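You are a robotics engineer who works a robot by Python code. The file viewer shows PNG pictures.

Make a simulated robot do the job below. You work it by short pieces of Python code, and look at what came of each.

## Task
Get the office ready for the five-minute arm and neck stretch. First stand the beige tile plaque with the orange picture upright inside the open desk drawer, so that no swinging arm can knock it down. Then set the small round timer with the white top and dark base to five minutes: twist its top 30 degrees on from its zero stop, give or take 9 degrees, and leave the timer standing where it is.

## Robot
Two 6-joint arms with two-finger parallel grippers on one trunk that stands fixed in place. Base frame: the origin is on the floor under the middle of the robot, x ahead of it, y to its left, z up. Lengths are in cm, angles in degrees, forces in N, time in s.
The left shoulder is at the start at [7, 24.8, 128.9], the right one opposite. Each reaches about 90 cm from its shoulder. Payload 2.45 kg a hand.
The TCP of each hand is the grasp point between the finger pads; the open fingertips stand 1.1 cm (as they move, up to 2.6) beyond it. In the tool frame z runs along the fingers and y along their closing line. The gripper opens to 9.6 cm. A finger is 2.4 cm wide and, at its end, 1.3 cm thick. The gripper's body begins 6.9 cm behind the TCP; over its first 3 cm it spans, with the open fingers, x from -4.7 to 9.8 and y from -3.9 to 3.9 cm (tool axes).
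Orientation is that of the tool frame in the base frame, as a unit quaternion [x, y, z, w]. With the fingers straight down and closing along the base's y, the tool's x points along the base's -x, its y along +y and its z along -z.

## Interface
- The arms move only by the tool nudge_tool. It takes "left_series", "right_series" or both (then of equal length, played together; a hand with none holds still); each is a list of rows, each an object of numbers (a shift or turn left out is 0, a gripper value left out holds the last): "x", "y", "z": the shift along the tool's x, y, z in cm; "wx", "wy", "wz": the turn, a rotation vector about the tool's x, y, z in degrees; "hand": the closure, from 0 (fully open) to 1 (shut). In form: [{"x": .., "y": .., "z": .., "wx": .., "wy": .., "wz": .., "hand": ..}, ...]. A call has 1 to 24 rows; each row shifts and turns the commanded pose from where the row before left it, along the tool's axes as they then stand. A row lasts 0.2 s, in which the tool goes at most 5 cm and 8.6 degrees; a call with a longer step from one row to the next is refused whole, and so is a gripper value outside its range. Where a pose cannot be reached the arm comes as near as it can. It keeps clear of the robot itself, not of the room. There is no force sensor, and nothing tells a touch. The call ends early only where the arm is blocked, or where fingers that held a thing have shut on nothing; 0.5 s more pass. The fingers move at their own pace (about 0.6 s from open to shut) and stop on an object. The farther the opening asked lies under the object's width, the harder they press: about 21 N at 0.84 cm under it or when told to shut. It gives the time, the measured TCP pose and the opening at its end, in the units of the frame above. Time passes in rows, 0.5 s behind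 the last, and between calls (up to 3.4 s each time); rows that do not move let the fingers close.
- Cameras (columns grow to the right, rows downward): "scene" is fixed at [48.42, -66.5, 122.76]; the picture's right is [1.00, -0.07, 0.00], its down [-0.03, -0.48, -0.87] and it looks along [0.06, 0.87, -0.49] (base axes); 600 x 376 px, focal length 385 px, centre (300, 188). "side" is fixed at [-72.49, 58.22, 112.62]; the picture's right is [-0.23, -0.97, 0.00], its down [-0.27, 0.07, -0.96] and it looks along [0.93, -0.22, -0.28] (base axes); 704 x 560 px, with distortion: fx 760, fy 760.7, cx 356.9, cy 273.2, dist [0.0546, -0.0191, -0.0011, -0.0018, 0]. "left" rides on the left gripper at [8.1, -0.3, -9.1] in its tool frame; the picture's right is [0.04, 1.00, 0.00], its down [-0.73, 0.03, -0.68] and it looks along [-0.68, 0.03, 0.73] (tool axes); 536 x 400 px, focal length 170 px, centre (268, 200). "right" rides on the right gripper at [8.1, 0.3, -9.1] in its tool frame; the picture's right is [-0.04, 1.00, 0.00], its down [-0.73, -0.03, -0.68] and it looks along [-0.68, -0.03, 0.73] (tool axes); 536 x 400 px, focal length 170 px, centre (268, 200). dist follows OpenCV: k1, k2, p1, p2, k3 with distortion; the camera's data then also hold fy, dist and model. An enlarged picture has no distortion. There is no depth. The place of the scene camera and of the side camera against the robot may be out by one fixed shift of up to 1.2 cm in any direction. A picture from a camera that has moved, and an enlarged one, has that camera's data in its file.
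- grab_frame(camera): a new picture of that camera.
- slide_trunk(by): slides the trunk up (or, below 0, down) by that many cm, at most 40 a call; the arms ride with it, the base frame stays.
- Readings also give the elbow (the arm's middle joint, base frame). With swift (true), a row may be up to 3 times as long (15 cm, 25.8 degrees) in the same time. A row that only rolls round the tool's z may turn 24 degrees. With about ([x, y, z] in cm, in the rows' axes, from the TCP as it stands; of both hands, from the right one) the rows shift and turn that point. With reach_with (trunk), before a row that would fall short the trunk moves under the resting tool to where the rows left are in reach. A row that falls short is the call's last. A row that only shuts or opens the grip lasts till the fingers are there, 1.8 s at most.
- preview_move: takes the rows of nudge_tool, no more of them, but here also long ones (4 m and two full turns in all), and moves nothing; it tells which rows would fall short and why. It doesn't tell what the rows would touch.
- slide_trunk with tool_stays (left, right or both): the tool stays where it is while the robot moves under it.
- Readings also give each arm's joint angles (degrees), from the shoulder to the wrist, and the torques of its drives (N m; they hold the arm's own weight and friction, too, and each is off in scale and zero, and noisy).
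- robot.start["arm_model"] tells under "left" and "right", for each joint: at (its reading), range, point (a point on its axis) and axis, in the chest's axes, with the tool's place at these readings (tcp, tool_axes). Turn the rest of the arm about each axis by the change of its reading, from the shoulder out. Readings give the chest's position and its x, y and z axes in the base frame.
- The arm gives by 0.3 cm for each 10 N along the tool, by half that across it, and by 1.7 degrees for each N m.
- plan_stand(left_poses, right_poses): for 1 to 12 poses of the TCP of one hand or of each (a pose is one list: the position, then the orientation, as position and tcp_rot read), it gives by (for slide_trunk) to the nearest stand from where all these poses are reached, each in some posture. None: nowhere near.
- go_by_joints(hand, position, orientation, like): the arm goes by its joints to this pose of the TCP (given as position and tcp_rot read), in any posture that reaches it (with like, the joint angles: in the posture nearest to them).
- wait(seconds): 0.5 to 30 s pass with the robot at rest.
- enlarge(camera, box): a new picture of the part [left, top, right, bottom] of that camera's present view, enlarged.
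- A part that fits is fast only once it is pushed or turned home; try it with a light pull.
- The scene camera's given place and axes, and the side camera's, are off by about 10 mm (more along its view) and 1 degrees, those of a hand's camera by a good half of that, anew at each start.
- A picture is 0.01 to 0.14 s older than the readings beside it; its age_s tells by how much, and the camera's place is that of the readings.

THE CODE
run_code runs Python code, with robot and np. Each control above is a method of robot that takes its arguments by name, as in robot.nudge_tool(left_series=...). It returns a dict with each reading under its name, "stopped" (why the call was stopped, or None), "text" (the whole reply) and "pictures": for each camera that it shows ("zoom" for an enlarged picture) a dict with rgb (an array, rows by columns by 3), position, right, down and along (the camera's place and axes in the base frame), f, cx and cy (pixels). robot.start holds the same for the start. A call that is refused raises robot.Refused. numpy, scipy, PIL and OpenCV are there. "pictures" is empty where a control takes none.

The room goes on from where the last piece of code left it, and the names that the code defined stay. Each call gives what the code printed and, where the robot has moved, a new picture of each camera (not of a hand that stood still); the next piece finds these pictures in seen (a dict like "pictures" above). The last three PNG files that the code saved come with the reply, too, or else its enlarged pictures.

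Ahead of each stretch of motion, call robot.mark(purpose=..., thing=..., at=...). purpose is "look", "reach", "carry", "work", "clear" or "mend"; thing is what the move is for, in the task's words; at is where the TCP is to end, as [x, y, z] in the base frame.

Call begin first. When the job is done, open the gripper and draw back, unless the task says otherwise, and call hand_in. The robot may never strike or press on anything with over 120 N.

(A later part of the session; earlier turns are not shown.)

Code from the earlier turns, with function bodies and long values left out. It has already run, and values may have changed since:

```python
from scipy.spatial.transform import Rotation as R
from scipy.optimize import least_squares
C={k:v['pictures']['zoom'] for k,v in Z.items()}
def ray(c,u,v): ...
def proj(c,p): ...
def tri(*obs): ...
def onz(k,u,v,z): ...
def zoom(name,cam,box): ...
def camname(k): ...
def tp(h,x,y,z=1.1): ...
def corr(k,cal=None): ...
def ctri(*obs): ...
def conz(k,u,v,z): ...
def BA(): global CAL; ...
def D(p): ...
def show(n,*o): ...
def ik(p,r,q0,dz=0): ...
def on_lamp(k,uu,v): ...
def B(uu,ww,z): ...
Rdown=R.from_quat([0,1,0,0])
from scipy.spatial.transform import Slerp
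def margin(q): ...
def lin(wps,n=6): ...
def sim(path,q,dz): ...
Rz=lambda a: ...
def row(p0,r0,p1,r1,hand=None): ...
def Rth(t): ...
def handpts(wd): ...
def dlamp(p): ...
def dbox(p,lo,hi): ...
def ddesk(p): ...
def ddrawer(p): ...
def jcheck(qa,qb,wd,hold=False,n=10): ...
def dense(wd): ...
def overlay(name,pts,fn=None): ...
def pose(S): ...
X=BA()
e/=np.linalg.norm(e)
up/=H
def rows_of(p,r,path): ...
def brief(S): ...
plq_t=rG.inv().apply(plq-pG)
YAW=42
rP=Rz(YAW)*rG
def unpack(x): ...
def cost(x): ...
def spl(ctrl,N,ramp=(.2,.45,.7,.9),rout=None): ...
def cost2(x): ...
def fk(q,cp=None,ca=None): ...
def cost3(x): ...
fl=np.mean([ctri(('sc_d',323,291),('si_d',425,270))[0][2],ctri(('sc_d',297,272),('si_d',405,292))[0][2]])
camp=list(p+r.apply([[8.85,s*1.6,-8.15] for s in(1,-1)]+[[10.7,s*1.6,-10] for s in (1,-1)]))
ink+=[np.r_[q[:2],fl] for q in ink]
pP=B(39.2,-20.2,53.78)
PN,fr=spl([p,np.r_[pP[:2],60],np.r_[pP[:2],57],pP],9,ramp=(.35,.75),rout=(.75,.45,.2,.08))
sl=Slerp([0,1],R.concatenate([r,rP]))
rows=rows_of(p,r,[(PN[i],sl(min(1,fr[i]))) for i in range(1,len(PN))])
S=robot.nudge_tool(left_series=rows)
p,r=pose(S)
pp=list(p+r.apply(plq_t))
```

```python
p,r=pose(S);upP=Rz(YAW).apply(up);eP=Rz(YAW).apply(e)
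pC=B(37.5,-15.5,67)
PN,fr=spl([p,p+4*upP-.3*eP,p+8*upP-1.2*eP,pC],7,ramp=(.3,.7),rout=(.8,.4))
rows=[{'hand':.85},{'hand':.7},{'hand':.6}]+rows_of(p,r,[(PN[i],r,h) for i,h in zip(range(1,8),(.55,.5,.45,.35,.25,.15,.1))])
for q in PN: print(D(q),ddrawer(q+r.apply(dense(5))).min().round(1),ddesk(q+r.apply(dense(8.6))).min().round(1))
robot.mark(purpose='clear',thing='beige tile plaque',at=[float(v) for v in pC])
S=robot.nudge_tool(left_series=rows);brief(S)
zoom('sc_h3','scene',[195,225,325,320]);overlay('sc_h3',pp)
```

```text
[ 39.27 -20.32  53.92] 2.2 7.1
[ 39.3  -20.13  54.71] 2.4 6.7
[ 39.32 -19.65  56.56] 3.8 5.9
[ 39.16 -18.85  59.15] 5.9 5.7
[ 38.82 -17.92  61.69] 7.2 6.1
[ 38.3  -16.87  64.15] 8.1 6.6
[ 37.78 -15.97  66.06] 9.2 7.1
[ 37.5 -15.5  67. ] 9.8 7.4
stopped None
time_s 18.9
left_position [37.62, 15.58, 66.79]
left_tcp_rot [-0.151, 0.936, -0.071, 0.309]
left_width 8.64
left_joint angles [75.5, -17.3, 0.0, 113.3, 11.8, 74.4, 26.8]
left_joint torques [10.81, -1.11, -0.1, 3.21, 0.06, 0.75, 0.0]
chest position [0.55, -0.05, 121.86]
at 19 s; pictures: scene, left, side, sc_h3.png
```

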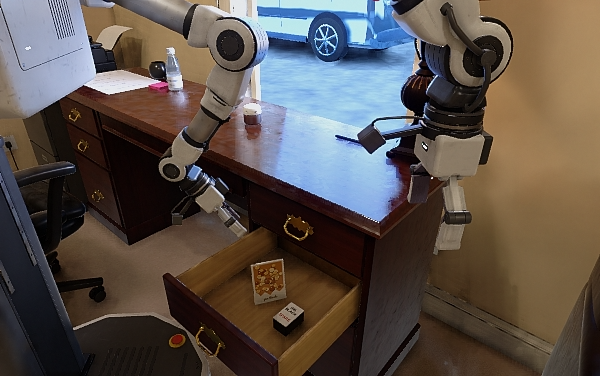

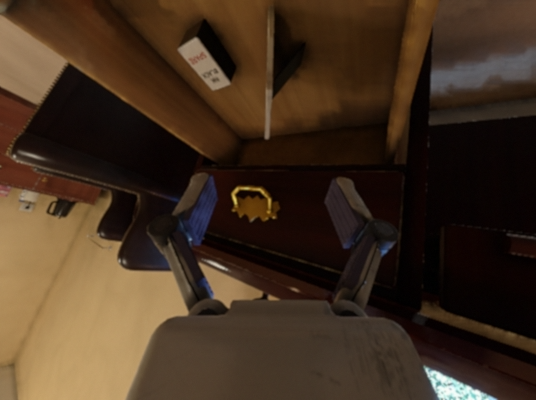

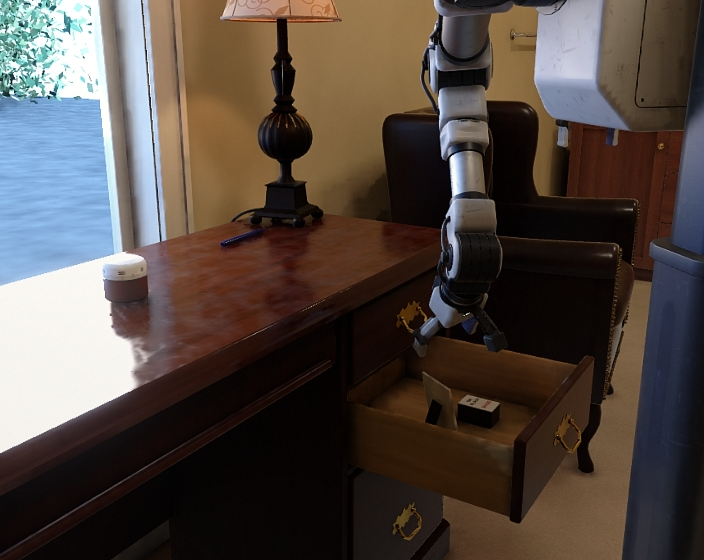

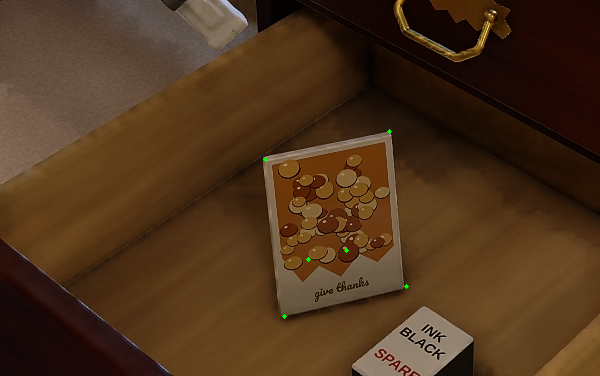

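```python
sil=[('si_t',191,285),('si_t',479,258),('si_t',202,405),('si_t',488,385),('sc_t',234,185),('sc_t',363,181),('sc_t',238,243),('sc_t',365,238),('l_t',166,275),('l_t',133,233)]
def f(x):
    out=[]
    for k,a,b in sil:
        o,d=ray(corr(k),a,b);n=np.array([-d[1],d[0]])/np.linalg.norm(d[:2]);out.append(abs((x[:2]-o[:2])@n)-x[2])
    return out
s=least_squares(f,[40,65,2.7]);tc=s.x[:2];tr=s.x[2];print(s.x,s.fun)
def oncyl(k,a,b,c=None,rad=None):
    c=tc if c is None else c;rad=tr if rad is None else rad
    o,d=ray(corr(k),a,b);oc=o[:2]-c;A=d[:2]@d[:2];Bq=2*oc@d[:2];Cq=oc@oc-rad**2;t=(-Bq-np.sqrt(Bq*Bq-4*A*Cq))/(2*A);q=o+d*t
    return round(float(np.degrees(np.arctan2(*(q[:2]-c)[::-1]))),1),round(float(q[2]),2)
for n,o in dict(red=('si_t',451,286),zero=('si_t',449,262),fifty=('si_t',314,285),seam=('si_t',335,305),bottom=('si_t',345,447),red2=('sc_t',258,199),ten=('sc_t',323,187)).items(): print(n,oncyl(*o))
def ring(c,rad,z,n=24): return [np.r_[c+rad*np.array([np.cos(t),np.sin(t)]),z] for t in np.arange(n)*2*np.pi/n]
tp_=ring(tc,tr,79.5)+ring(tc,tr,76.3)+ring(tc,2.0,82.2)
for k in ('si_t','sc_t','l_t'): overlay(k,tp_)
qn=S['left_joint angles']
for y in (-30,0,30,50,70,90,120):
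    for qq in ([110,50,0,80,-70,-30,-10],[110,50,0,80,100,30,-100]):
        q,er,pts=ik(np.r_[tc,82.3],Rz(y)*Rdown,qq);q2,er2,_=ik(np.r_[tc,90],Rz(y)*Rdown,q);print(y,q,round(er,2),q2,round(er2,2),pts[3])
```

```text
[40.35 65.45  3.08] [-0.    0.06  0.01  0.03 -0.01  0.04 -0.03  0.03  0.01 -0.15]
red (-123.6, 79.35)
zero (-123.6, 79.91)
fifty (175.5, 79.96)
seam (-177.0, 79.48)
bottom (-178.0, 76.21)
red2 (-125.6, 79.35)
ten (-64.7, 79.99)
-30 [123.56  67.23   0.    83.86 -59.28 -36.26 -39.65] 0.0 [152.66  82.53   0.    89.57 -82.27 -62.65 -30.5 ] 0.0 [ 21.38  59.53 127.11]
-30 [ 124.8    68.13    0.     96.92   76.97   32.62 -172.  ] 5.46 [ 141.88   73.08    0.    102.66   77.27   52.97 -172.  ] 7.2 [ 20.81  59.75 127.1 ]
0 [123.56  67.23   0.    83.87 -59.3  -36.27  -9.64] 0.0 [152.69  82.55   0.    89.58 -82.3  -62.68  -0.49] 0.0 [ 21.37  59.53 127.11]
0 [ 128.     70.4     0.     90.11  101.99   36.51 -172.  ] 1.97 [ 155.95   85.23    0.     93.4    89.65   65.59 -172.  ] 1.66 [ 19.38  60.28 126.98]
30 [123.57  67.23   0.    83.88 -59.31 -36.27  20.38] 0.0 [152.7   82.56   0.    89.59 -82.31 -62.69  29.52] 0.0 [ 21.37  59.53 127.11]
30 [ 123.54   67.21    0.     83.85  120.75   36.25 -159.66] 0.0 [ 152.61   82.47    0.     89.57   97.79   62.59 -150.5 ] 0.0 [ 21.39  59.52 127.12]
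50 [123.57  67.23   0.    83.88 -59.32 -36.26  40.38] 0.0 [152.7   82.56   0.    89.59 -82.31 -62.68  49.52] 0.0 [ 21.37  59.53 127.12]
50 [ 123.55   67.21    0.     83.86  120.74   36.25 -139.65] 0.0 [ 152.6    82.47    0.     89.57   97.79   62.59 -130.49] 0.0 [ 21.39  59.52 127.12]
70 [123.57  67.23   0.    83.89 -59.31 -36.26  60.38] 0.0 [152.68  82.55   0.    89.59 -82.3  -62.67  69.53] 0.0 [ 21.38  59.53 127.12]
70 [ 123.54   67.2     0.     83.86  120.75   36.25 -119.65] 0.0 [ 152.59   82.46    0.     89.57   97.8    62.58 -110.49] 0.0 [ 21.39  59.52 127.12]
90 [123.56  67.22   0.    83.89 -59.31 -36.26  80.38] 0.0 [152.67  82.53   0.    89.59 -82.28 -62.65  89.53] 0.0 [ 21.38  59.53 127.12]
90 [123.54  67.2    0.    83.86 120.75  36.25 -99.65] 0.0 [152.58  82.44   0.    89.57  97.82  62.56 -90.49] 0.0 [ 21.39  59.52 127.12]
120 [123.55  67.21   0.    83.88 -59.29 -36.25 110.38] 0.0 [152.63  82.5    0.    89.59 -82.25 -62.62 119.52] 0.0 [ 21.38  59.52 127.12]
120 [123.53  67.19   0.    83.85 120.77  36.24 -69.66] 0.0 [152.54  82.41   0.    89.57  97.85  62.53 -60.5 ] 0.0 [ 21.4   59.52 127.12]
at 19 s; pictures: si_t.png, sc_t.png, l_t.png
```

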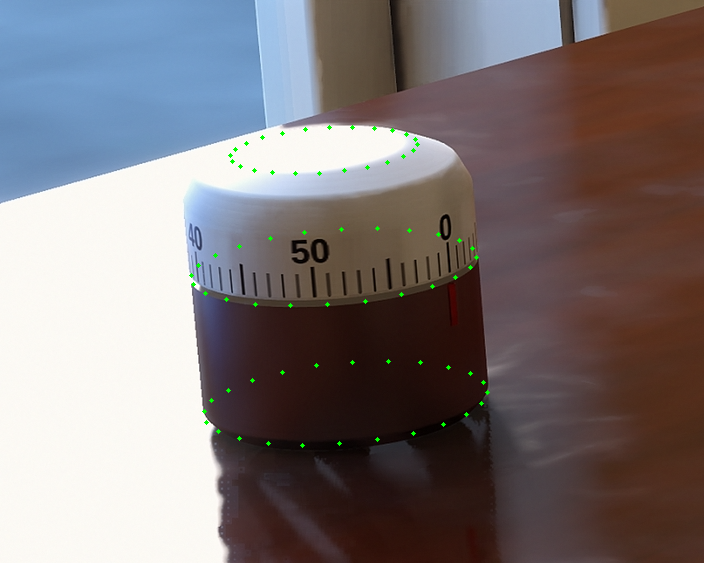

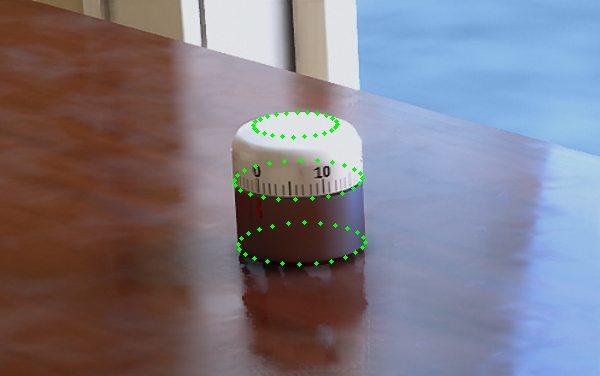

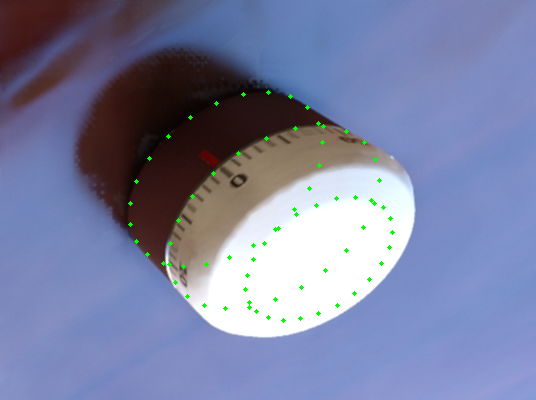

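```python
p,r=pose(S);rT=Rz(66)*Rdown;pT=np.r_[tc,86.5]
N=22
PN,fr=spl([p,B(37.5,-14.5,74),B(39,-12,83),B(49,-4,87),B(62,8,88),np.r_[tc-[0,4],88.5],pT],N)
sl=Slerp([0,1],R.concatenate([r,rT]))
def rot_at(f):
    tilt=np.clip(f/.5,0,1);tilt=tilt*tilt*(3-2*tilt)
    y0=20;r_rel=(Rz(y0)*Rdown).inv()*r
    return Rz(y0+(66-y0)*f)*Rdown*R.from_rotvec(r_rel.as_rotvec()*(1-tilt))
for name,fn in (('slerp',lambda f:sl(min(f,1))),('early',rot_at)):
    path=[(PN[i],fn(fr[i]),.1) for i in range(1,N+1)]
    qs,es,ps=sim([(a,b) for a,b,_ in path],S['left_joint angles'],0)
    print(name)
    for i,(a,b,_) in enumerate(path):
        hp=a+b.apply(dense(8.6));print(i+1,D(a).round(1),qs[i+1].round(0),es[i].round(2),'desk',ddesk(hp).min().round(1),'zmin',hp[:,2].min().round(1))
    rows=rows_of(p,r,path);print(max(np.linalg.norm([x['wx'],x['wy'],x['wz']]) for x in rows),robot.preview_move(left_series=rows)['text'])
```

```text
slerp
1 [ 37.6 -15.5  67.5] [ 77. -18.   0. 115.  12.  74.  28.] 0.0 desk 7.3 zmin 63.8
2 [ 37.6 -15.2  69. ] [ 79. -19.   0. 118.  13.  74.  31.] 0.0 desk 7.4 zmin 65.2
3 [ 37.7 -14.8  71.3] [ 83. -21.   0. 123.  13.  73.  34.] 0.0 desk 7.5 zmin 67.6
4 [ 37.9 -14.2  74.2] [ 88. -23.   0. 128.  13.  71.  39.] 0.0 desk 6.5 zmin 70.5
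5 [ 38.5 -13.2  77.4] [ 94. -23.   0. 134.  11.  70.  44.] 0.02 desk 6.0 zmin 73.7
6 [ 39.6 -11.9  80.3] [ 99. -21.   0. 139.   8.  68.  46.] 0.0 desk 5.3 zmin 76.6
7 [ 41.4 -10.3  82.7] [103. -14.   0. 142.   5.  65.  43.] 0.0 desk 5.3 zmin 79.0
8 [43.6 -8.4 84.4] [107.  -3.   0. 144.   3.  61.  36.] 0.15 desk 5.7 zmin 80.8
9 [46.  -6.3 85.5] [111.  10.   0. 144.   2.  56.  26.] 0.25 desk 6.1 zmin 81.9
10 [48.5 -4.2 86.3] [115.  22.   0. 143.   5.  50.  14.] 0.0 desk 6.6 zmin 82.8
11 [51.  -2.  86.8] [120.  35.   0. 141.  13.  44.  -2.] 0.0 desk 7.2 zmin 83.4
12 [53.5  0.2 87.2] [126.  48.   0. 138.  25.  40. -21.] 0.0 desk 7.7 zmin 83.9
13 [56.   2.4 87.5] [132.  59.   0. 135.  41.  40. -44.] 0.0 desk 8.1 zmin 84.2
14 [58.6  4.6 87.7] [140.  71.   0. 130.  56.  45. -65.] 0.0 desk 8.4 zmin 84.6
15 [61.2  6.8 87.9] [154.  90.   0. 125.  65.  62. -85.] 0.03 desk 8.7 zmin 84.9
16 [63.8  8.9 88. ] [155.  90.   0. 119.  71.  64. -91.] 0.58 desk 9.0 zmin 85.2
17 [66.5 11.  88.1] [157.  90.   0. 112.  76.  65. -97.] 0.76 desk 9.3 zmin 85.4
18 [69.2 13.  88.1] [ 157.   90.    0.  105.   81.   65. -102.] 0.56 desk 9.4 zmin 85.5
19 [71.5 14.9 87.8] [ 157.   90.    0.   99.   85.   65. -107.] 0.06 desk 9.2 zmin 85.4
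20 [73.3 16.4 87.3] [ 169.  101.    0.   93.   78.   78. -112.] 0.0 desk 8.8 zmin 85.0
21 [74.4 17.3 86.8] [ 170.  102.    0.   90.   78.   79. -115.] 0.31 desk 8.4 zmin 84.5
22 [74.8 17.7 86.5] [ 170.  102.    0.   89.   78.   79. -115.] 0.5 desk 8.1 zmin 84.3
3.2250756970766763 left hand would fall short: row 16, 17 (row 16: the arm can't take that pose from this posture; short by 2.0 cm and 2.0 degrees; another posture of the arm reaches the last pose; with reach_with the robot looks for a place from which the rows are in reach)
early
1 [ 37.6 -15.5  67.5] [ 77. -18.   0. 115.  12.  75.  28.] 0.0 desk 7.3 zmin 63.8
2 [ 37.6 -15.2  69. ] [ 79. -20.   0. 118.  14.  75.  30.] 0.0 desk 7.4 zmin 65.3
3 [ 37.7 -14.8  71.3] [ 83. -22.   0. 123.  15.  73.  34.] 0.0 desk 7.5 zmin 67.6
4 [ 37.9 -14.2  74.2] [ 89. -23.   0. 128.  14.  69.  39.] 0.25 desk 6.4 zmin 70.7
5 [ 38.5 -13.2  77.4] [ 96. -23.   0. 133.  10.  62.  44.] 0.39 desk 6.1 zmin 74.0
6 [ 39.6 -11.9  80.3] [104. -22.   0. 137.   6.  52.  47.] 0.0 desk 5.6 zmin 77.1
7 [ 41.4 -10.3  82.7] [110. -14.   0. 139.   2.  43.  44.] 0.0 desk 5.8 zmin 79.7
8 [43.6 -8.4 84.4] [115.  -2.   0. 138.   2.  32.  35.] 0.0 desk 6.3 zmin 81.7
9 [46.  -6.3 85.5] [119.   9.   0. 136.  12.  23.  18.] 0.0 desk 7.1 zmin 83.1
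10 [48.5 -4.2 86.3] [121.  20.   0. 133.  35.  18. -11.] 0.0 desk 7.9 zmin 84.0
11 [51.  -2.  86.8] [124.  30.   0. 131.  58.  19. -39.] 0.0 desk 8.4 zmin 84.6
12 [53.5  0.2 87.2] [127.  40.   0. 129.  70.  24. -57.] 0.0 desk 8.8 zmin 85.0
13 [56.   2.4 87.5] [131.  49.   0. 126.  78.  30. -70.] 0.0 desk 9.1 zmin 85.3
14 [58.6  4.6 87.7] [135.  58.   0. 123.  83.  37. -80.] 0.0 desk 9.4 zmin 85.5
15 [61.2  6.8 87.9] [139.  66.   0. 119.  86.  43. -88.] 0.0 desk 9.5 zmin 85.7
16 [63.8  8.9 88. ] [143.  72.   0. 114.  88.  50. -94.] 0.0 desk 9.7 zmin 85.8
17 [66.5 11.  88.1] [ 147.   77.    0.  109.   90.   55. -100.] 0.0 desk 9.8 zmin 85.9
18 [69.2 13.  88.1] [ 148.   80.    0.  103.   92.   57. -105.] 0.0 desk 9.7 zmin 85.9
19 [71.5 14.9 87.8] [ 146.   79.    0.   97.   97.   55. -109.] 0.0 desk 9.4 zmin 85.6
20 [73.3 16.4 87.3] [ 142.   77.    0.   92.  102.   52. -113.] 0.0 desk 8.9 zmin 85.1
21 [74.4 17.3 86.8] [ 139.   75.    0.   89.  106.   50. -116.] 0.0 desk 8.4 zmin 84.6
22 [74.8 17.7 86.5] [ 138.   74.    0.   87.  108.   48. -117.] 0.0 desk 8.1 zmin 84.3
6.570566344945583 left hand would fall short: row 5 (row 5: joint 2 at its end (1 is at the shoulder); short by 2.2 cm and 4.0 degrees; another posture of the arm reaches the last pose; with reach_with the robot looks for a place from which the rows are in reach)
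at 19 s; pictures: scene, side
```

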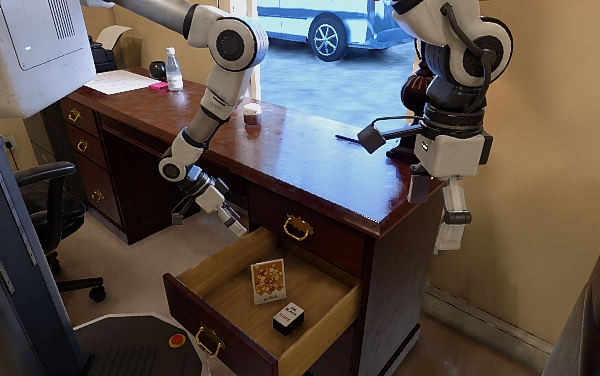

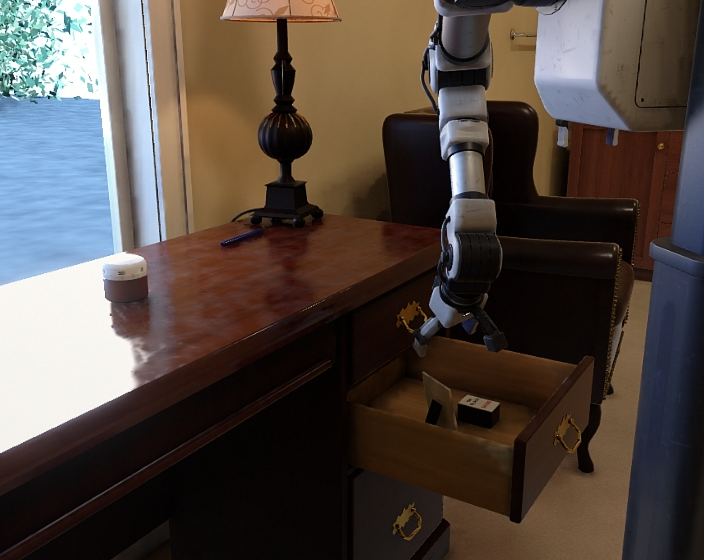

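```python
N=20
PN,fr=spl([p,B(37.8,-13,73),B(39.5,-10,82),B(49,-3.5,86.5),B(62,7.5,87.5),np.r_[tc-[0,4],88],pT],N)
def sm(x): x=np.clip(x,0,1);return x*x*(3-2*x)
def rot_at(f):
    y0=20;r_rel=(Rz(y0)*Rdown).inv()*r
    return Rz(y0+(66-y0)*sm((f-.1)/.9))*Rdown*R.from_rotvec(r_rel.as_rotvec()*(1-sm(f/.75)))
path=[(PN[i],rot_at(fr[i]),.1) for i in range(1,N+1)]
qs,es,ps=sim([(a,b) for a,b,_ in path],S['left_joint angles'],0)
cl=[]
for i,(a,b,_) in enumerate(path):
    hp=a+b.apply(dense(8.6));cl.append(ddesk(hp).min());print(i+1,D(a).round(1),qs[i+1].round(0),es[i].round(2),'desk',cl[-1].round(1))
rows=rows_of(p,r,path);pv=robot.preview_move(left_series=rows)['text'];print(pv)
if 'short' not in pv and min(cl)>4 and es.max()<.01:
    robot.mark(purpose='reach',thing='small round timer',at=[float(tc[0]),float(tc[1]),82.2])
    S=robot.nudge_tool(left_series=rows);brief(S);print(pT,np.degrees((pose(S)[1]*rT.inv()).as_rotvec()))
    zoom('l_t2','left',[200,110,340,215]);overlay('l_t2',tp_)
```

```text
1 [ 37.6 -15.3  67.5] [ 77. -18.   0. 115.  12.  75.  28.] 0.0 desk 7.3
2 [ 37.7 -14.7  69. ] [ 78. -18.   0. 119.  11.  76.  28.] 0.0 desk 7.2
3 [ 37.9 -13.7  71.4] [ 82. -18.   0. 124.  10.  77.  30.] 0.0 desk 7.0
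4 [ 38.4 -12.5  74.5] [ 86. -17.   0. 130.   9.  77.  31.] 0.0 desk 5.5
5 [ 39.3 -11.1  77.7] [ 92. -15.   0. 136.   6.  74.  32.] 0.0 desk 4.7
6 [40.8 -9.5 80.7] [ 99. -11.   0. 141.   4.  69.  31.] 0.0 desk 4.1
7 [43.  -7.7 83. ] [105.  -2.   0. 143.   2.  61.  26.] 0.0 desk 4.7
8 [45.7 -5.7 84.6] [112.  10.   0. 143.   4.  50.  17.] 0.0 desk 5.6
9 [48.5 -3.6 85.6] [117.  22.   0. 140.  12.  39.   3.] 0.0 desk 6.6
10 [51.4 -1.4 86.3] [122.  34.   0. 136.  29.  32. -19.] 0.0 desk 7.4
11 [54.2  0.9 86.8] [127.  44.   0. 132.  52.  30. -45.] 0.0 desk 8.1
12 [57.1  3.3 87.1] [131.  53.   0. 126.  71.  33. -66.] 0.0 desk 8.6
13 [59.9  5.6 87.3] [135.  61.   0. 121.  83.  39. -80.] 0.0 desk 8.9
14 [62.8  7.9 87.5] [139.  68.   0. 115.  88.  45. -89.] 0.0 desk 9.1
15 [65.7 10.2 87.6] [143.  74.   0. 110.  90.  50. -95.] 0.0 desk 9.3
16 [68.6 12.4 87.7] [ 146.   77.    0.  104.   93.   54. -100.] 0.0 desk 9.3
17 [71.2 14.5 87.5] [ 145.   78.    0.   98.   97.   53. -106.] 0.0 desk 9.2
18 [73.1 16.2 87.1] [ 142.   76.    0.   92.  102.   51. -111.] 0.0 desk 8.8
19 [74.3 17.3 86.7] [ 139.   75.    0.   89.  106.   49. -115.] 0.0 desk 8.4
20 [74.8 17.7 86.5] [ 138.   74.    0.   87.  108.   48. -117.] 0.0 desk 8.1
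every row is in reach
stopped None
time_s 23.5
left_position [40.19, 65.22, 86.5]
left_tcp_rot [-0.545, 0.839, 0.0, 0.001]
left_width 8.64
left_joint angles [137.7, 74.2, 0.0, 87.7, 107.7, 48.0, -117.0]
left_joint torques [7.22, -21.74, -0.49, -2.84, 0.14, -0.03, -0.02]
chest position [0.53, 0.17, 121.88]
[40.35 65.45 86.5 ] [ 0.06 -0.1   0.01]
at 24 s; pictures: scene, left, side, l_t2.png
```

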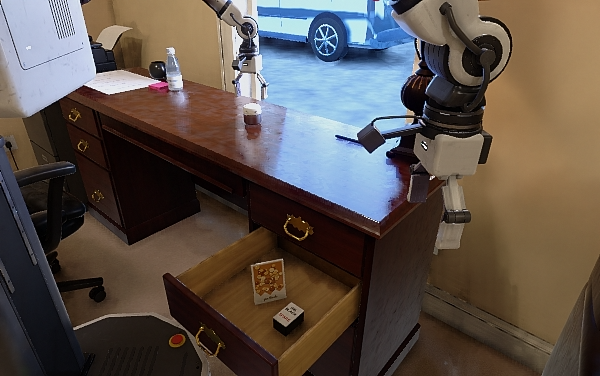

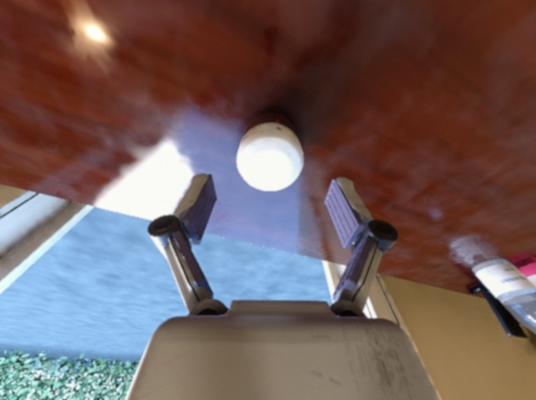

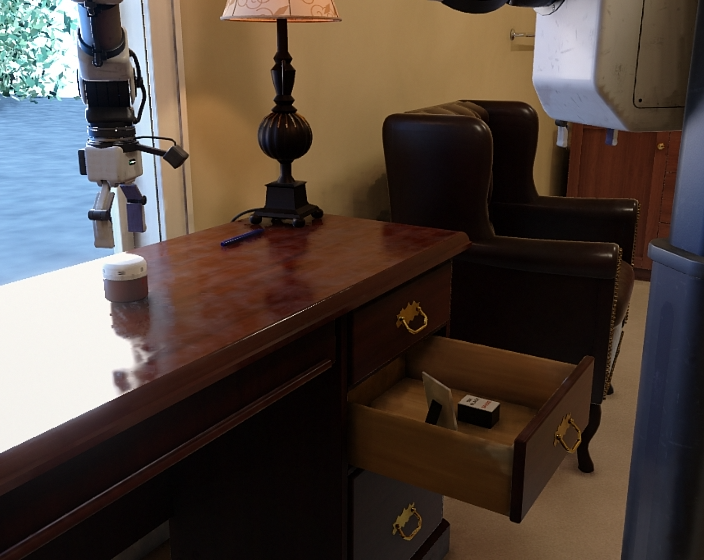

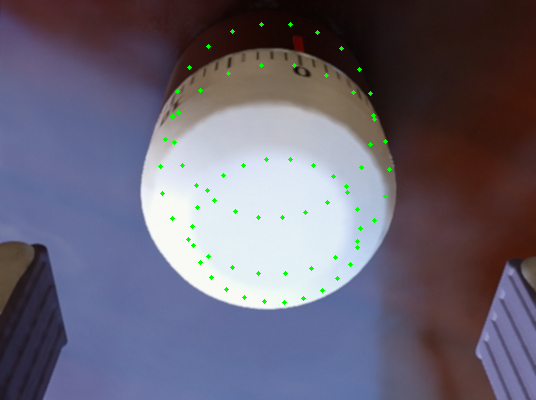

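```python
p,r=pose(S)
def tipz(wd): return 1.1+np.sqrt(5.13**2-(3.64-(9.58-wd)/2)**2)-3.62
def tips(S):
    p,r=pose(S);wd=S['left_width'];return list(p+r.apply([[x,s*wd/2,tipz(wd)] for x in (1.15,-1.15) for s in (1,-1)]))
zoom('si_t2','side',[60,195,195,305]);overlay('si_t2',tips(S)+tp_[:24])
zoom('sc_t2','scene',[210,75,300,131]);overlay('sc_t2',tips(S)+tp_[:24])
overlay('l_t2',tips(S))
print(tipz(8.64))
for k in ('si_t2','sc_t2','l_t2'): print(k,[proj(corr(k),t) for t in tips(S)])
print(conz('l_t2',298.5,51,79.36),X['red_top'],conz('l_t2',297,37,78.44),X['red_bot'],conz('l_t2',302,72,80.7),X['zero'])
print(r.inv().apply(C['l_t2']['position']-p))
```

```text
1.5133608814486221
si_t2 [array([294.48, 265.8 ]), array([434.09, 194.71]), array([217.09, 261.86]), array([361.66, 191.29])]
sc_t2 [array([186.75, 147.74]), array([339.76, 164.96]), array([207.76, 136.48]), array([358.96, 153.23])]
l_t2 [array([507.2 , 260.45]), array([ 58.69, 246.29]), array([476.08, 347.57]), array([ 77.04, 336.44])]
[38.62 62.56 79.36] [38.57 62.88 79.36] [38.61 62.53 78.44] [38.6  62.88 78.44] [38.61 62.58 80.7 ] [38.59 62.89 80.7 ]
[ 8.06 -0.56 -8.92]
at 24 s; pictures: si_t2.png, sc_t2.png, l_t2.png
```

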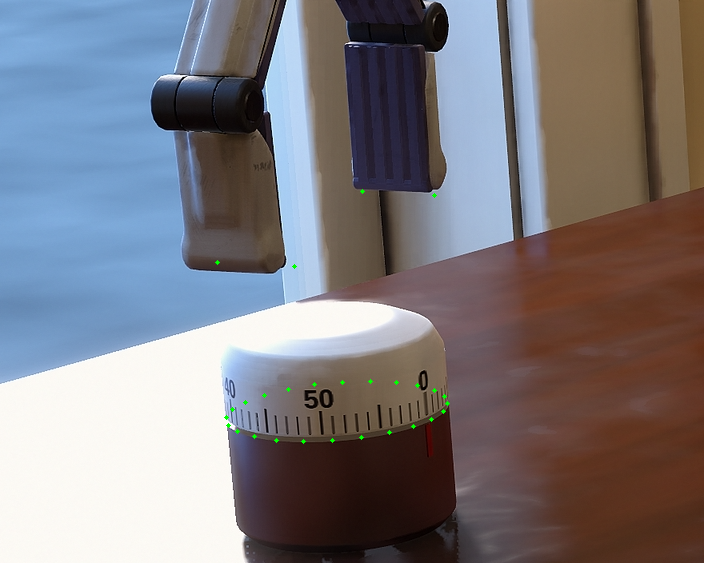

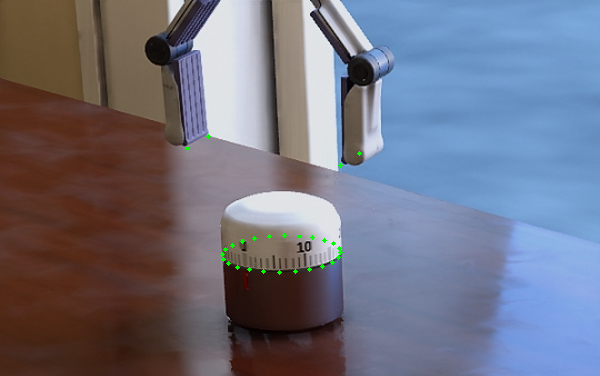

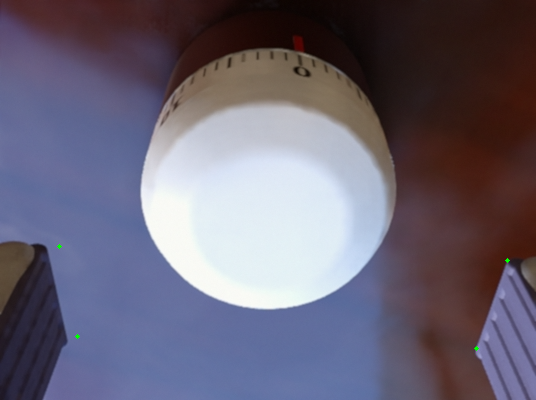

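```python
p,r=pose(S);pK=np.array([40.29,65.22,82.15])
path=[(p+(pK-p)*t,rT,h) for t,h in zip((.12,.4,.72,.93,1),(.1,.13,.18,.24,.3))]
rows=rows_of(p,r,path)+[{'hand':.35},{'hand':.5}]
robot.mark(purpose='reach',thing='small round timer',at=[float(v) for v in pK])
S=robot.nudge_tool(left_series=rows);brief(S)
zoom('si_t3','side',[60,205,195,315]);zoom('sc_t3','scene',[210,78,300,134]);zoom('l_t3','left',[200,110,340,215]);
```

```text
stopped None
time_s 26.6
left_position [40.21, 65.55, 82.11]
left_tcp_rot [-0.545, 0.838, 0.002, -0.002]
left_width 6.17
left_joint angles [123.1, 66.8, 0.0, 84.0, 120.4, 35.8, -123.1]
left_joint torques [8.42, -16.54, -0.58, -3.64, 0.17, 0.1, 0.04]
chest position [0.54, 0.22, 121.87]
at 27 s; pictures: scene, left, side, 083_zoom.png, 084_zoom.png, 085_zoom.png
```

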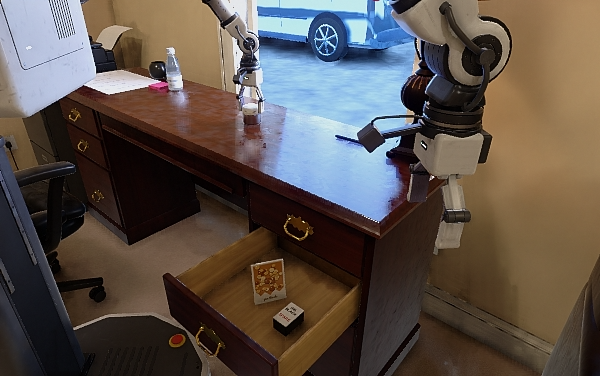

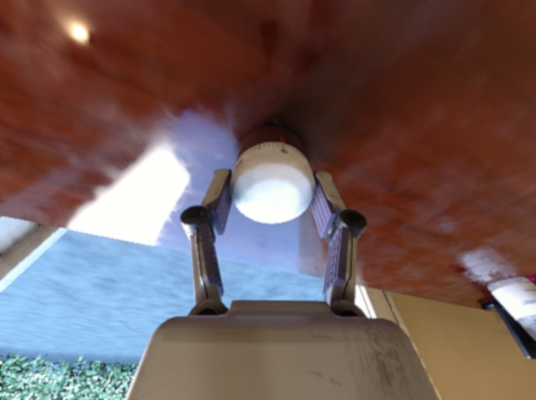

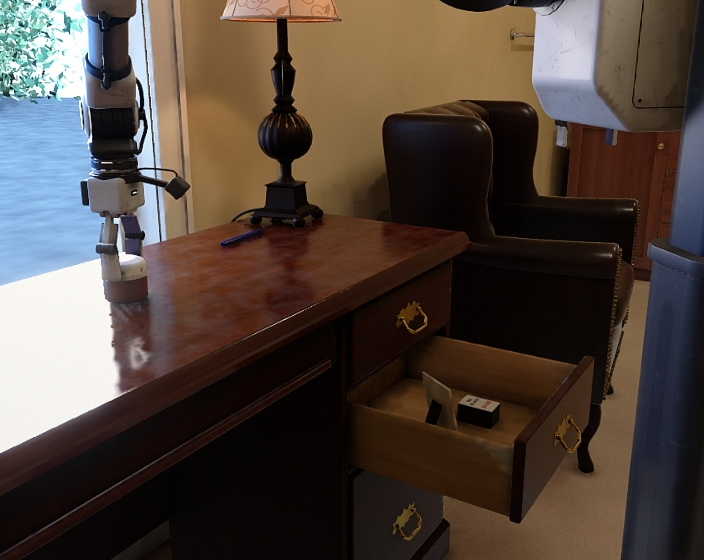

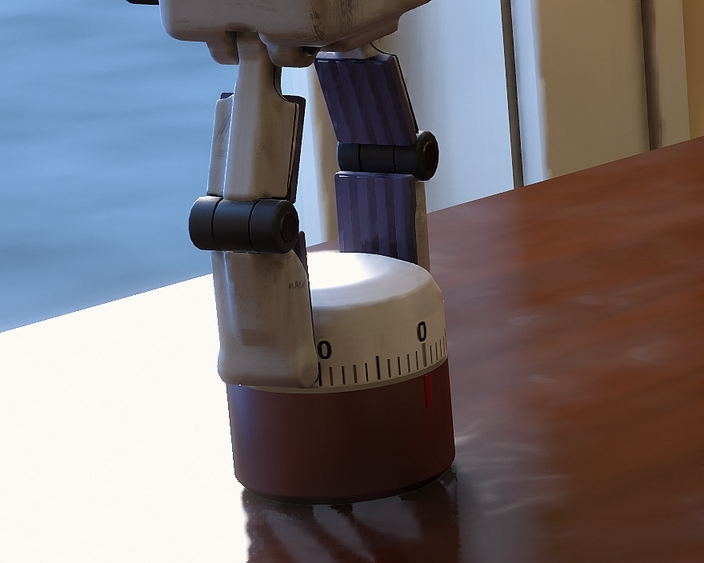

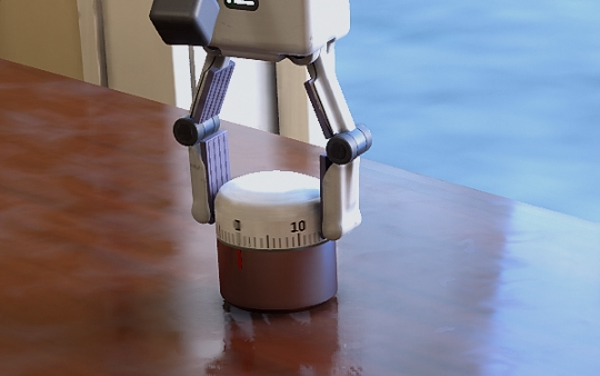

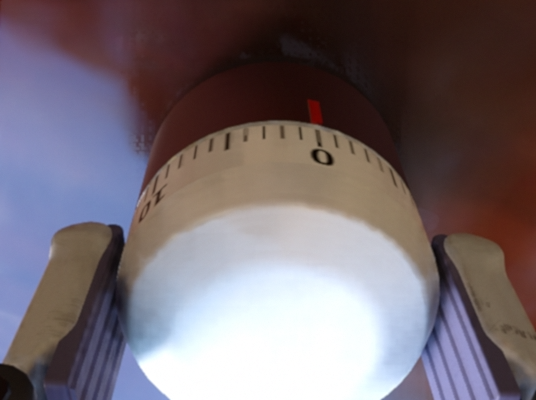

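```python
robot.mark(purpose='work',thing='small round timer',at=[40.25,65.4,81.9])
S=robot.nudge_tool(left_series=[{'z':.15},{'z':.13},{'wz':2.5},{'wz':5},{'wz':5},{'wz':2.5}]);brief(S)
zoom('si_t4','side',[60,205,195,315]);zoom('sc_t4','scene',[210,78,300,134]);zoom('l_t4','left',[200,110,340,215]);
```

```text
stopped None
time_s 28.2
left_position [40.33, 65.35, 82.08]
left_tcp_rot [-0.434, 0.901, 0.002, 0.001]
left_width 6.17
left_joint angles [122.7, 66.5, 0.0, 83.9, 121.0, 35.3, -137.8]
left_joint torques [7.56, -14.83, -0.56, -2.94, 0.21, 0.2, -0.07]
chest position [0.34, 0.21, 121.73]
at 28 s; pictures: scene, left, side, 088_zoom.png, 089_zoom.png, 090_zoom.png
```

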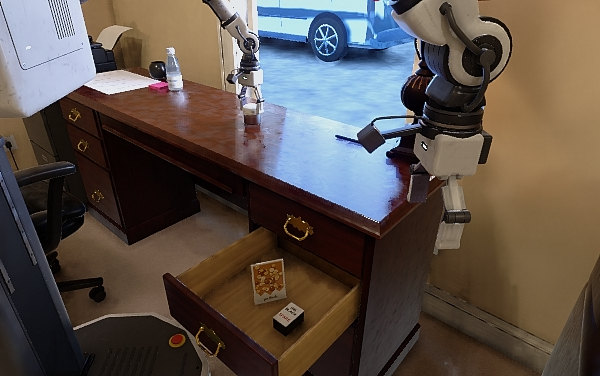

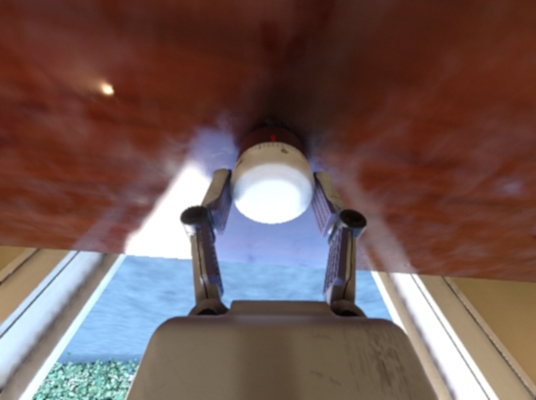

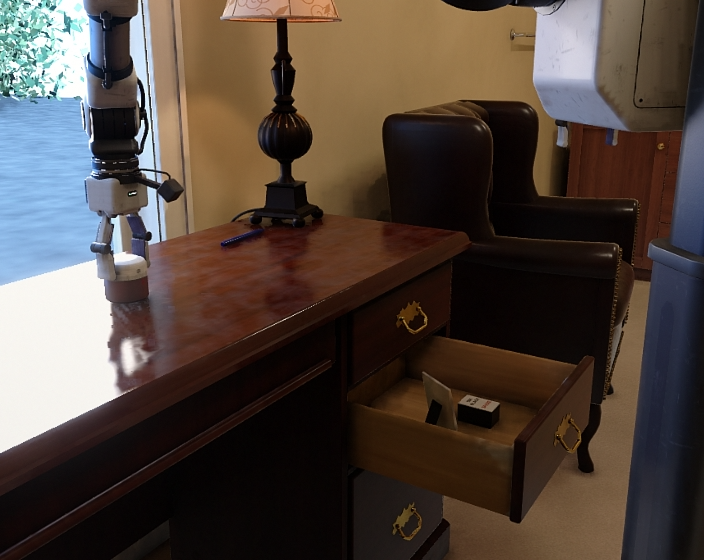

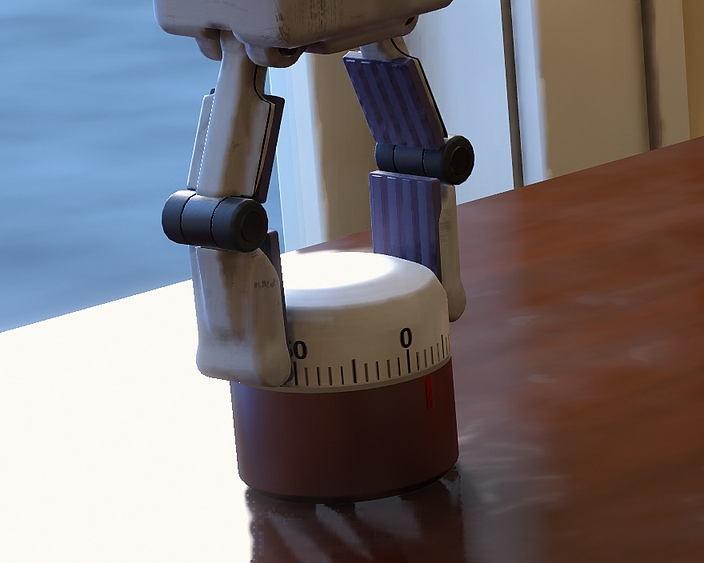

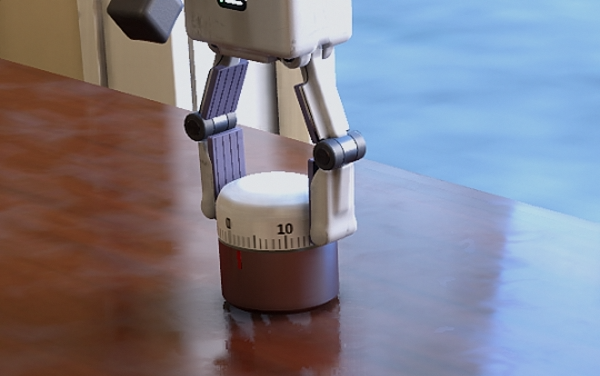

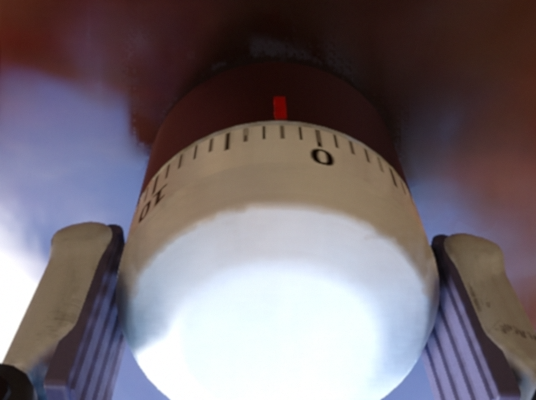

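```python
robot.mark(purpose='work',thing='small round timer',at=[40.3,65.35,82.0])
S=robot.nudge_tool(left_series=[{'z':.08,'wz':1.5},{'wz':4.5},{'wz':5.5},{'wz':4.5},{'wz':2}]);brief(S)
zoom('si_t5','side',[60,205,195,315]);zoom('sc_t5','scene',[210,78,300,134]);zoom('l_t5','left',[200,110,340,215]);
```

```text
stopped None
time_s 29.5
left_position [40.38, 65.27, 81.99]
left_tcp_rot [-0.285, 0.958, 0.003, -0.001]
left_width 6.17
left_joint angles [122.4, 66.2, 0.0, 83.8, 121.6, 35.2, -156.4]
left_joint torques [6.99, -12.56, -0.5, -2.38, 0.04, -0.37, 0.0]
chest position [0.33, 0.18, 121.73]
at 29 s; pictures: scene, left, side, 093_zoom.png, 094_zoom.png, 095_zoom.png
```

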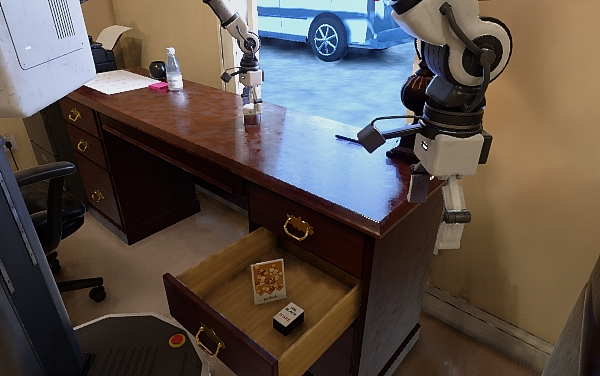

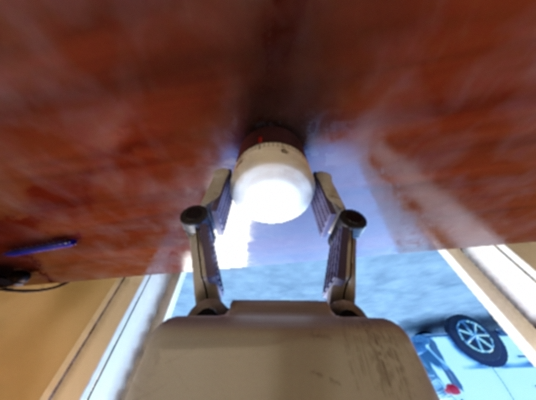

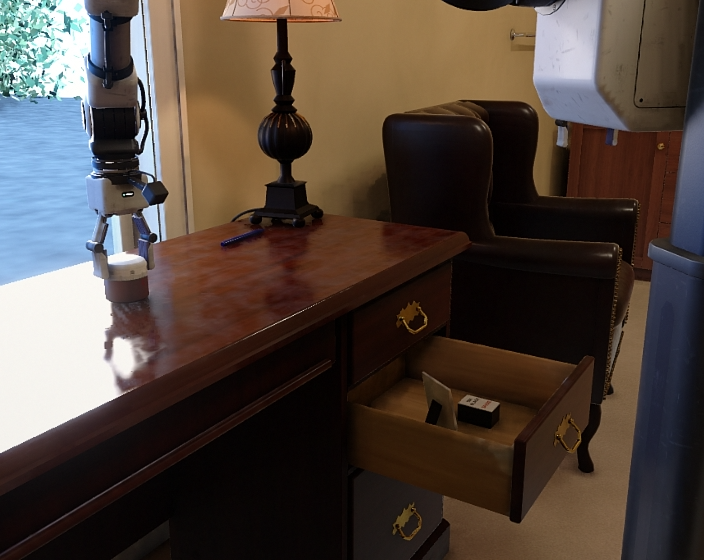

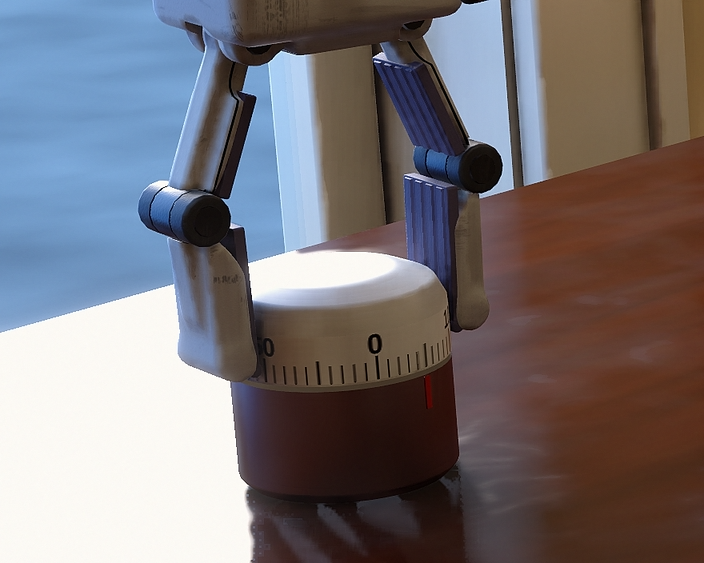

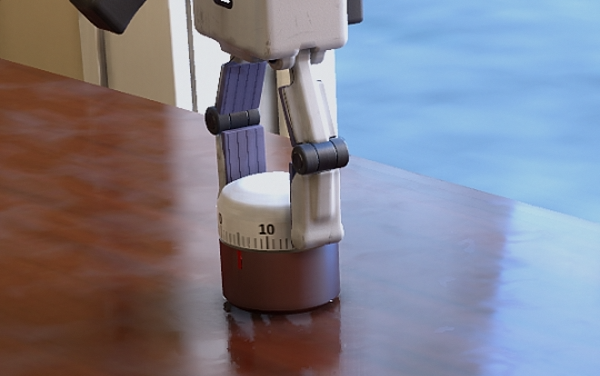

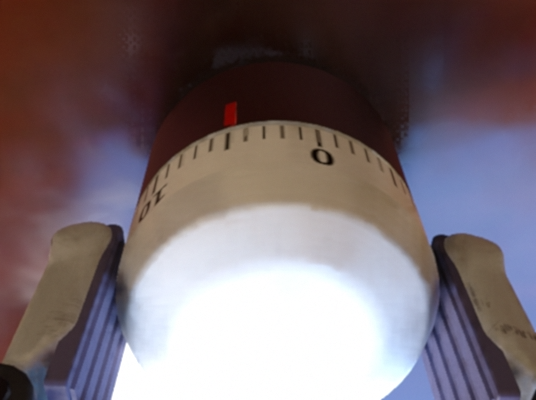

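```python
p,r=pose(S);pE=np.array([40,55,95.])
PN,fr=spl([p,p+[0,0,5],p+[0,-1,9],pE],9,ramp=(.3,.7),rout=(.7,.3))
rows=[{'z':-.2},{'hand':.3},{'hand':.15}]+rows_of(p,r,[(PN[i],r,0.0) for i in range(1,10)])
pv=robot.preview_move(left_series=rows)['text'];print(pv)
if 'short' not in pv:
    robot.mark(purpose='clear',thing='small round timer',at=[float(v) for v in pE])
    S=robot.nudge_tool(left_series=rows);brief(S)
    zoom('si_t6','side',[75,235,180,320]);zoom('sc_t6','scene',[215,88,290,140]);zoom('sc_d6','scene',[150,200,400,376])
```

```text
left hand would fall short: row 9, 10 (row 9: the arm can't take that pose from this posture; short by 1.5 cm and 0.0 degrees; the last pose is in reach with the trunk moved by 5.0 cm; with reach_with the robot looks for a place from which the rows are in reach)
at 29 s; pictures: scene, side
```

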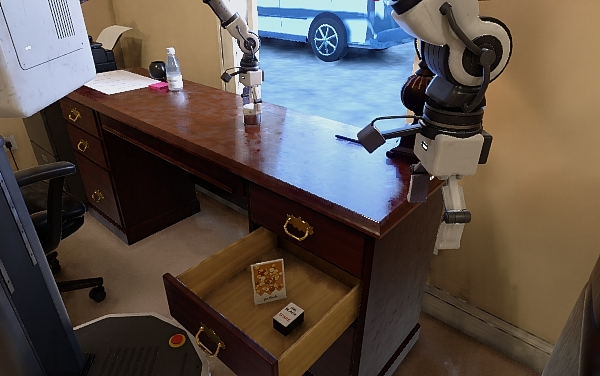

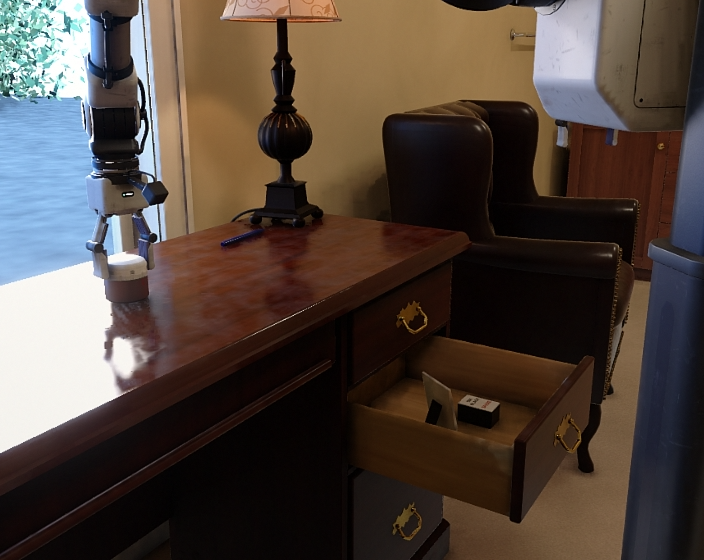

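```python
p,r=pose(S);pE=np.array([41,47,93.])
PN,fr=spl([p,p+[0,0,4.5],p+[.3,-1.5,7],p+[1,-9,8.5],pE],10,ramp=(.3,.7),rout=(.7,.3))
rows=[{'z':-.2},{'hand':.3},{'hand':.15}]+rows_of(p,r,[(PN[i],r,0.0) for i in range(1,11)])
print(PN)
pv=robot.preview_move(left_series=rows)['text'];print(pv)
if 'short' not in pv:
    robot.mark(purpose='clear',thing='small round timer',at=[float(v) for v in pE])
    S=robot.nudge_tool(left_series=rows);brief(S)
    zoom('si_t6','side',[75,235,180,320]);zoom('sc_t6','scene',[215,88,290,140]);zoom('sc_d6','scene',[150,200,400,376])
```

```text
[[40.38 65.27 81.99]
 [40.38 65.26 82.88]
 [40.41 65.09 84.96]
 [40.58 63.94 87.66]
 [40.87 61.38 89.1 ]
 [41.08 58.53 89.96]
 [41.16 55.65 90.73]
 [41.16 52.76 91.47]
 [41.1  49.88 92.23]
 [41.03 47.86 92.77]
 [41.   47.   93.  ]]
every row is in reach
stopped None
time_s 33.1
left_position [40.8, 47.0, 93.31]
left_tcp_rot [-0.284, 0.959, 0.001, -0.001]
left_width 9.54
left_joint angles [145.7, 60.7, 0.0, 118.7, 96.3, 46.5, -111.5]
left_joint torques [8.42, -17.55, -0.25, -1.27, 0.24, 0.01, -0.03]
chest position [0.35, 0.24, 121.73]
at 33 s; pictures: scene, left, side, 101_zoom.png, 102_zoom.png, 103_zoom.png
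```

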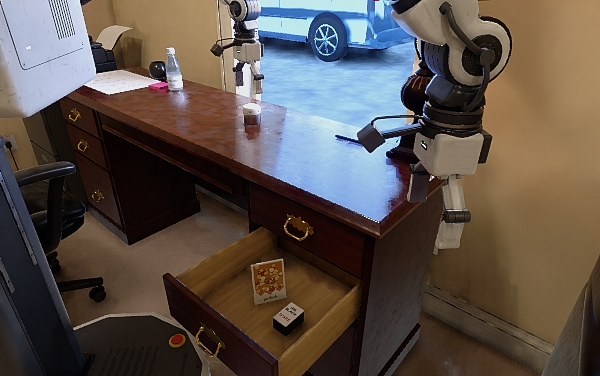

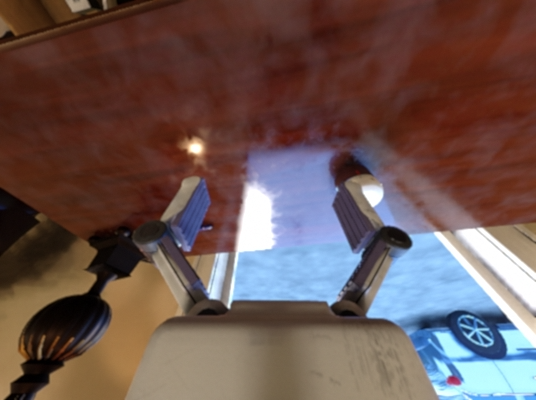

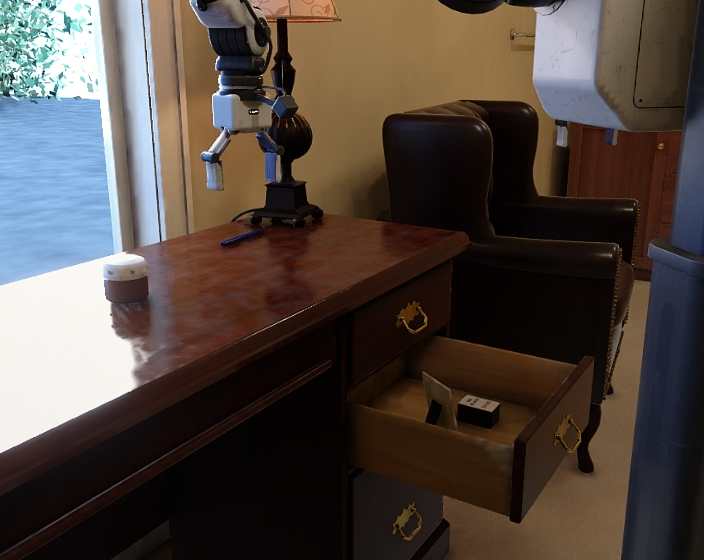

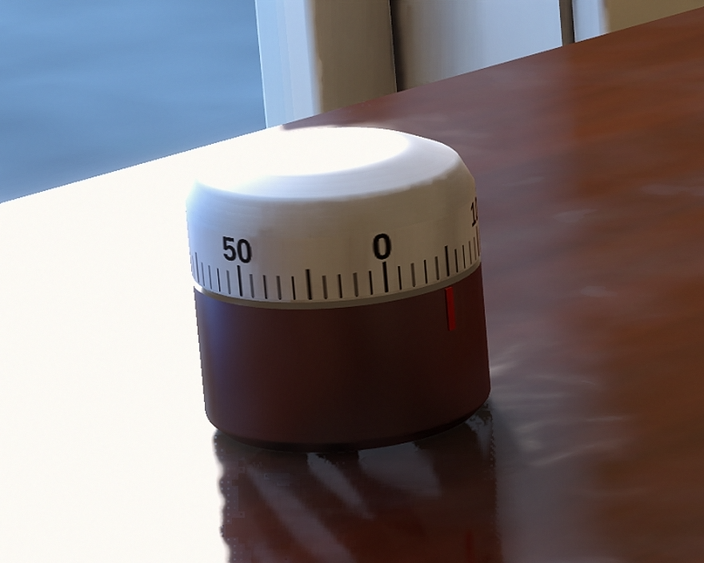

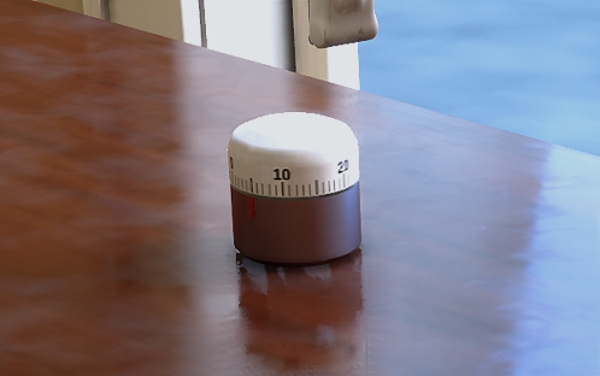

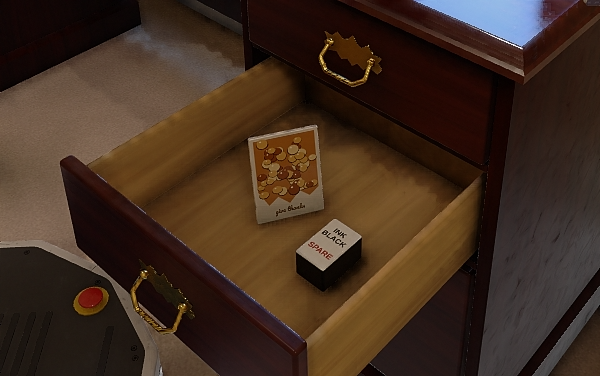

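Request:
hand_in()

```text
Handed in.
```

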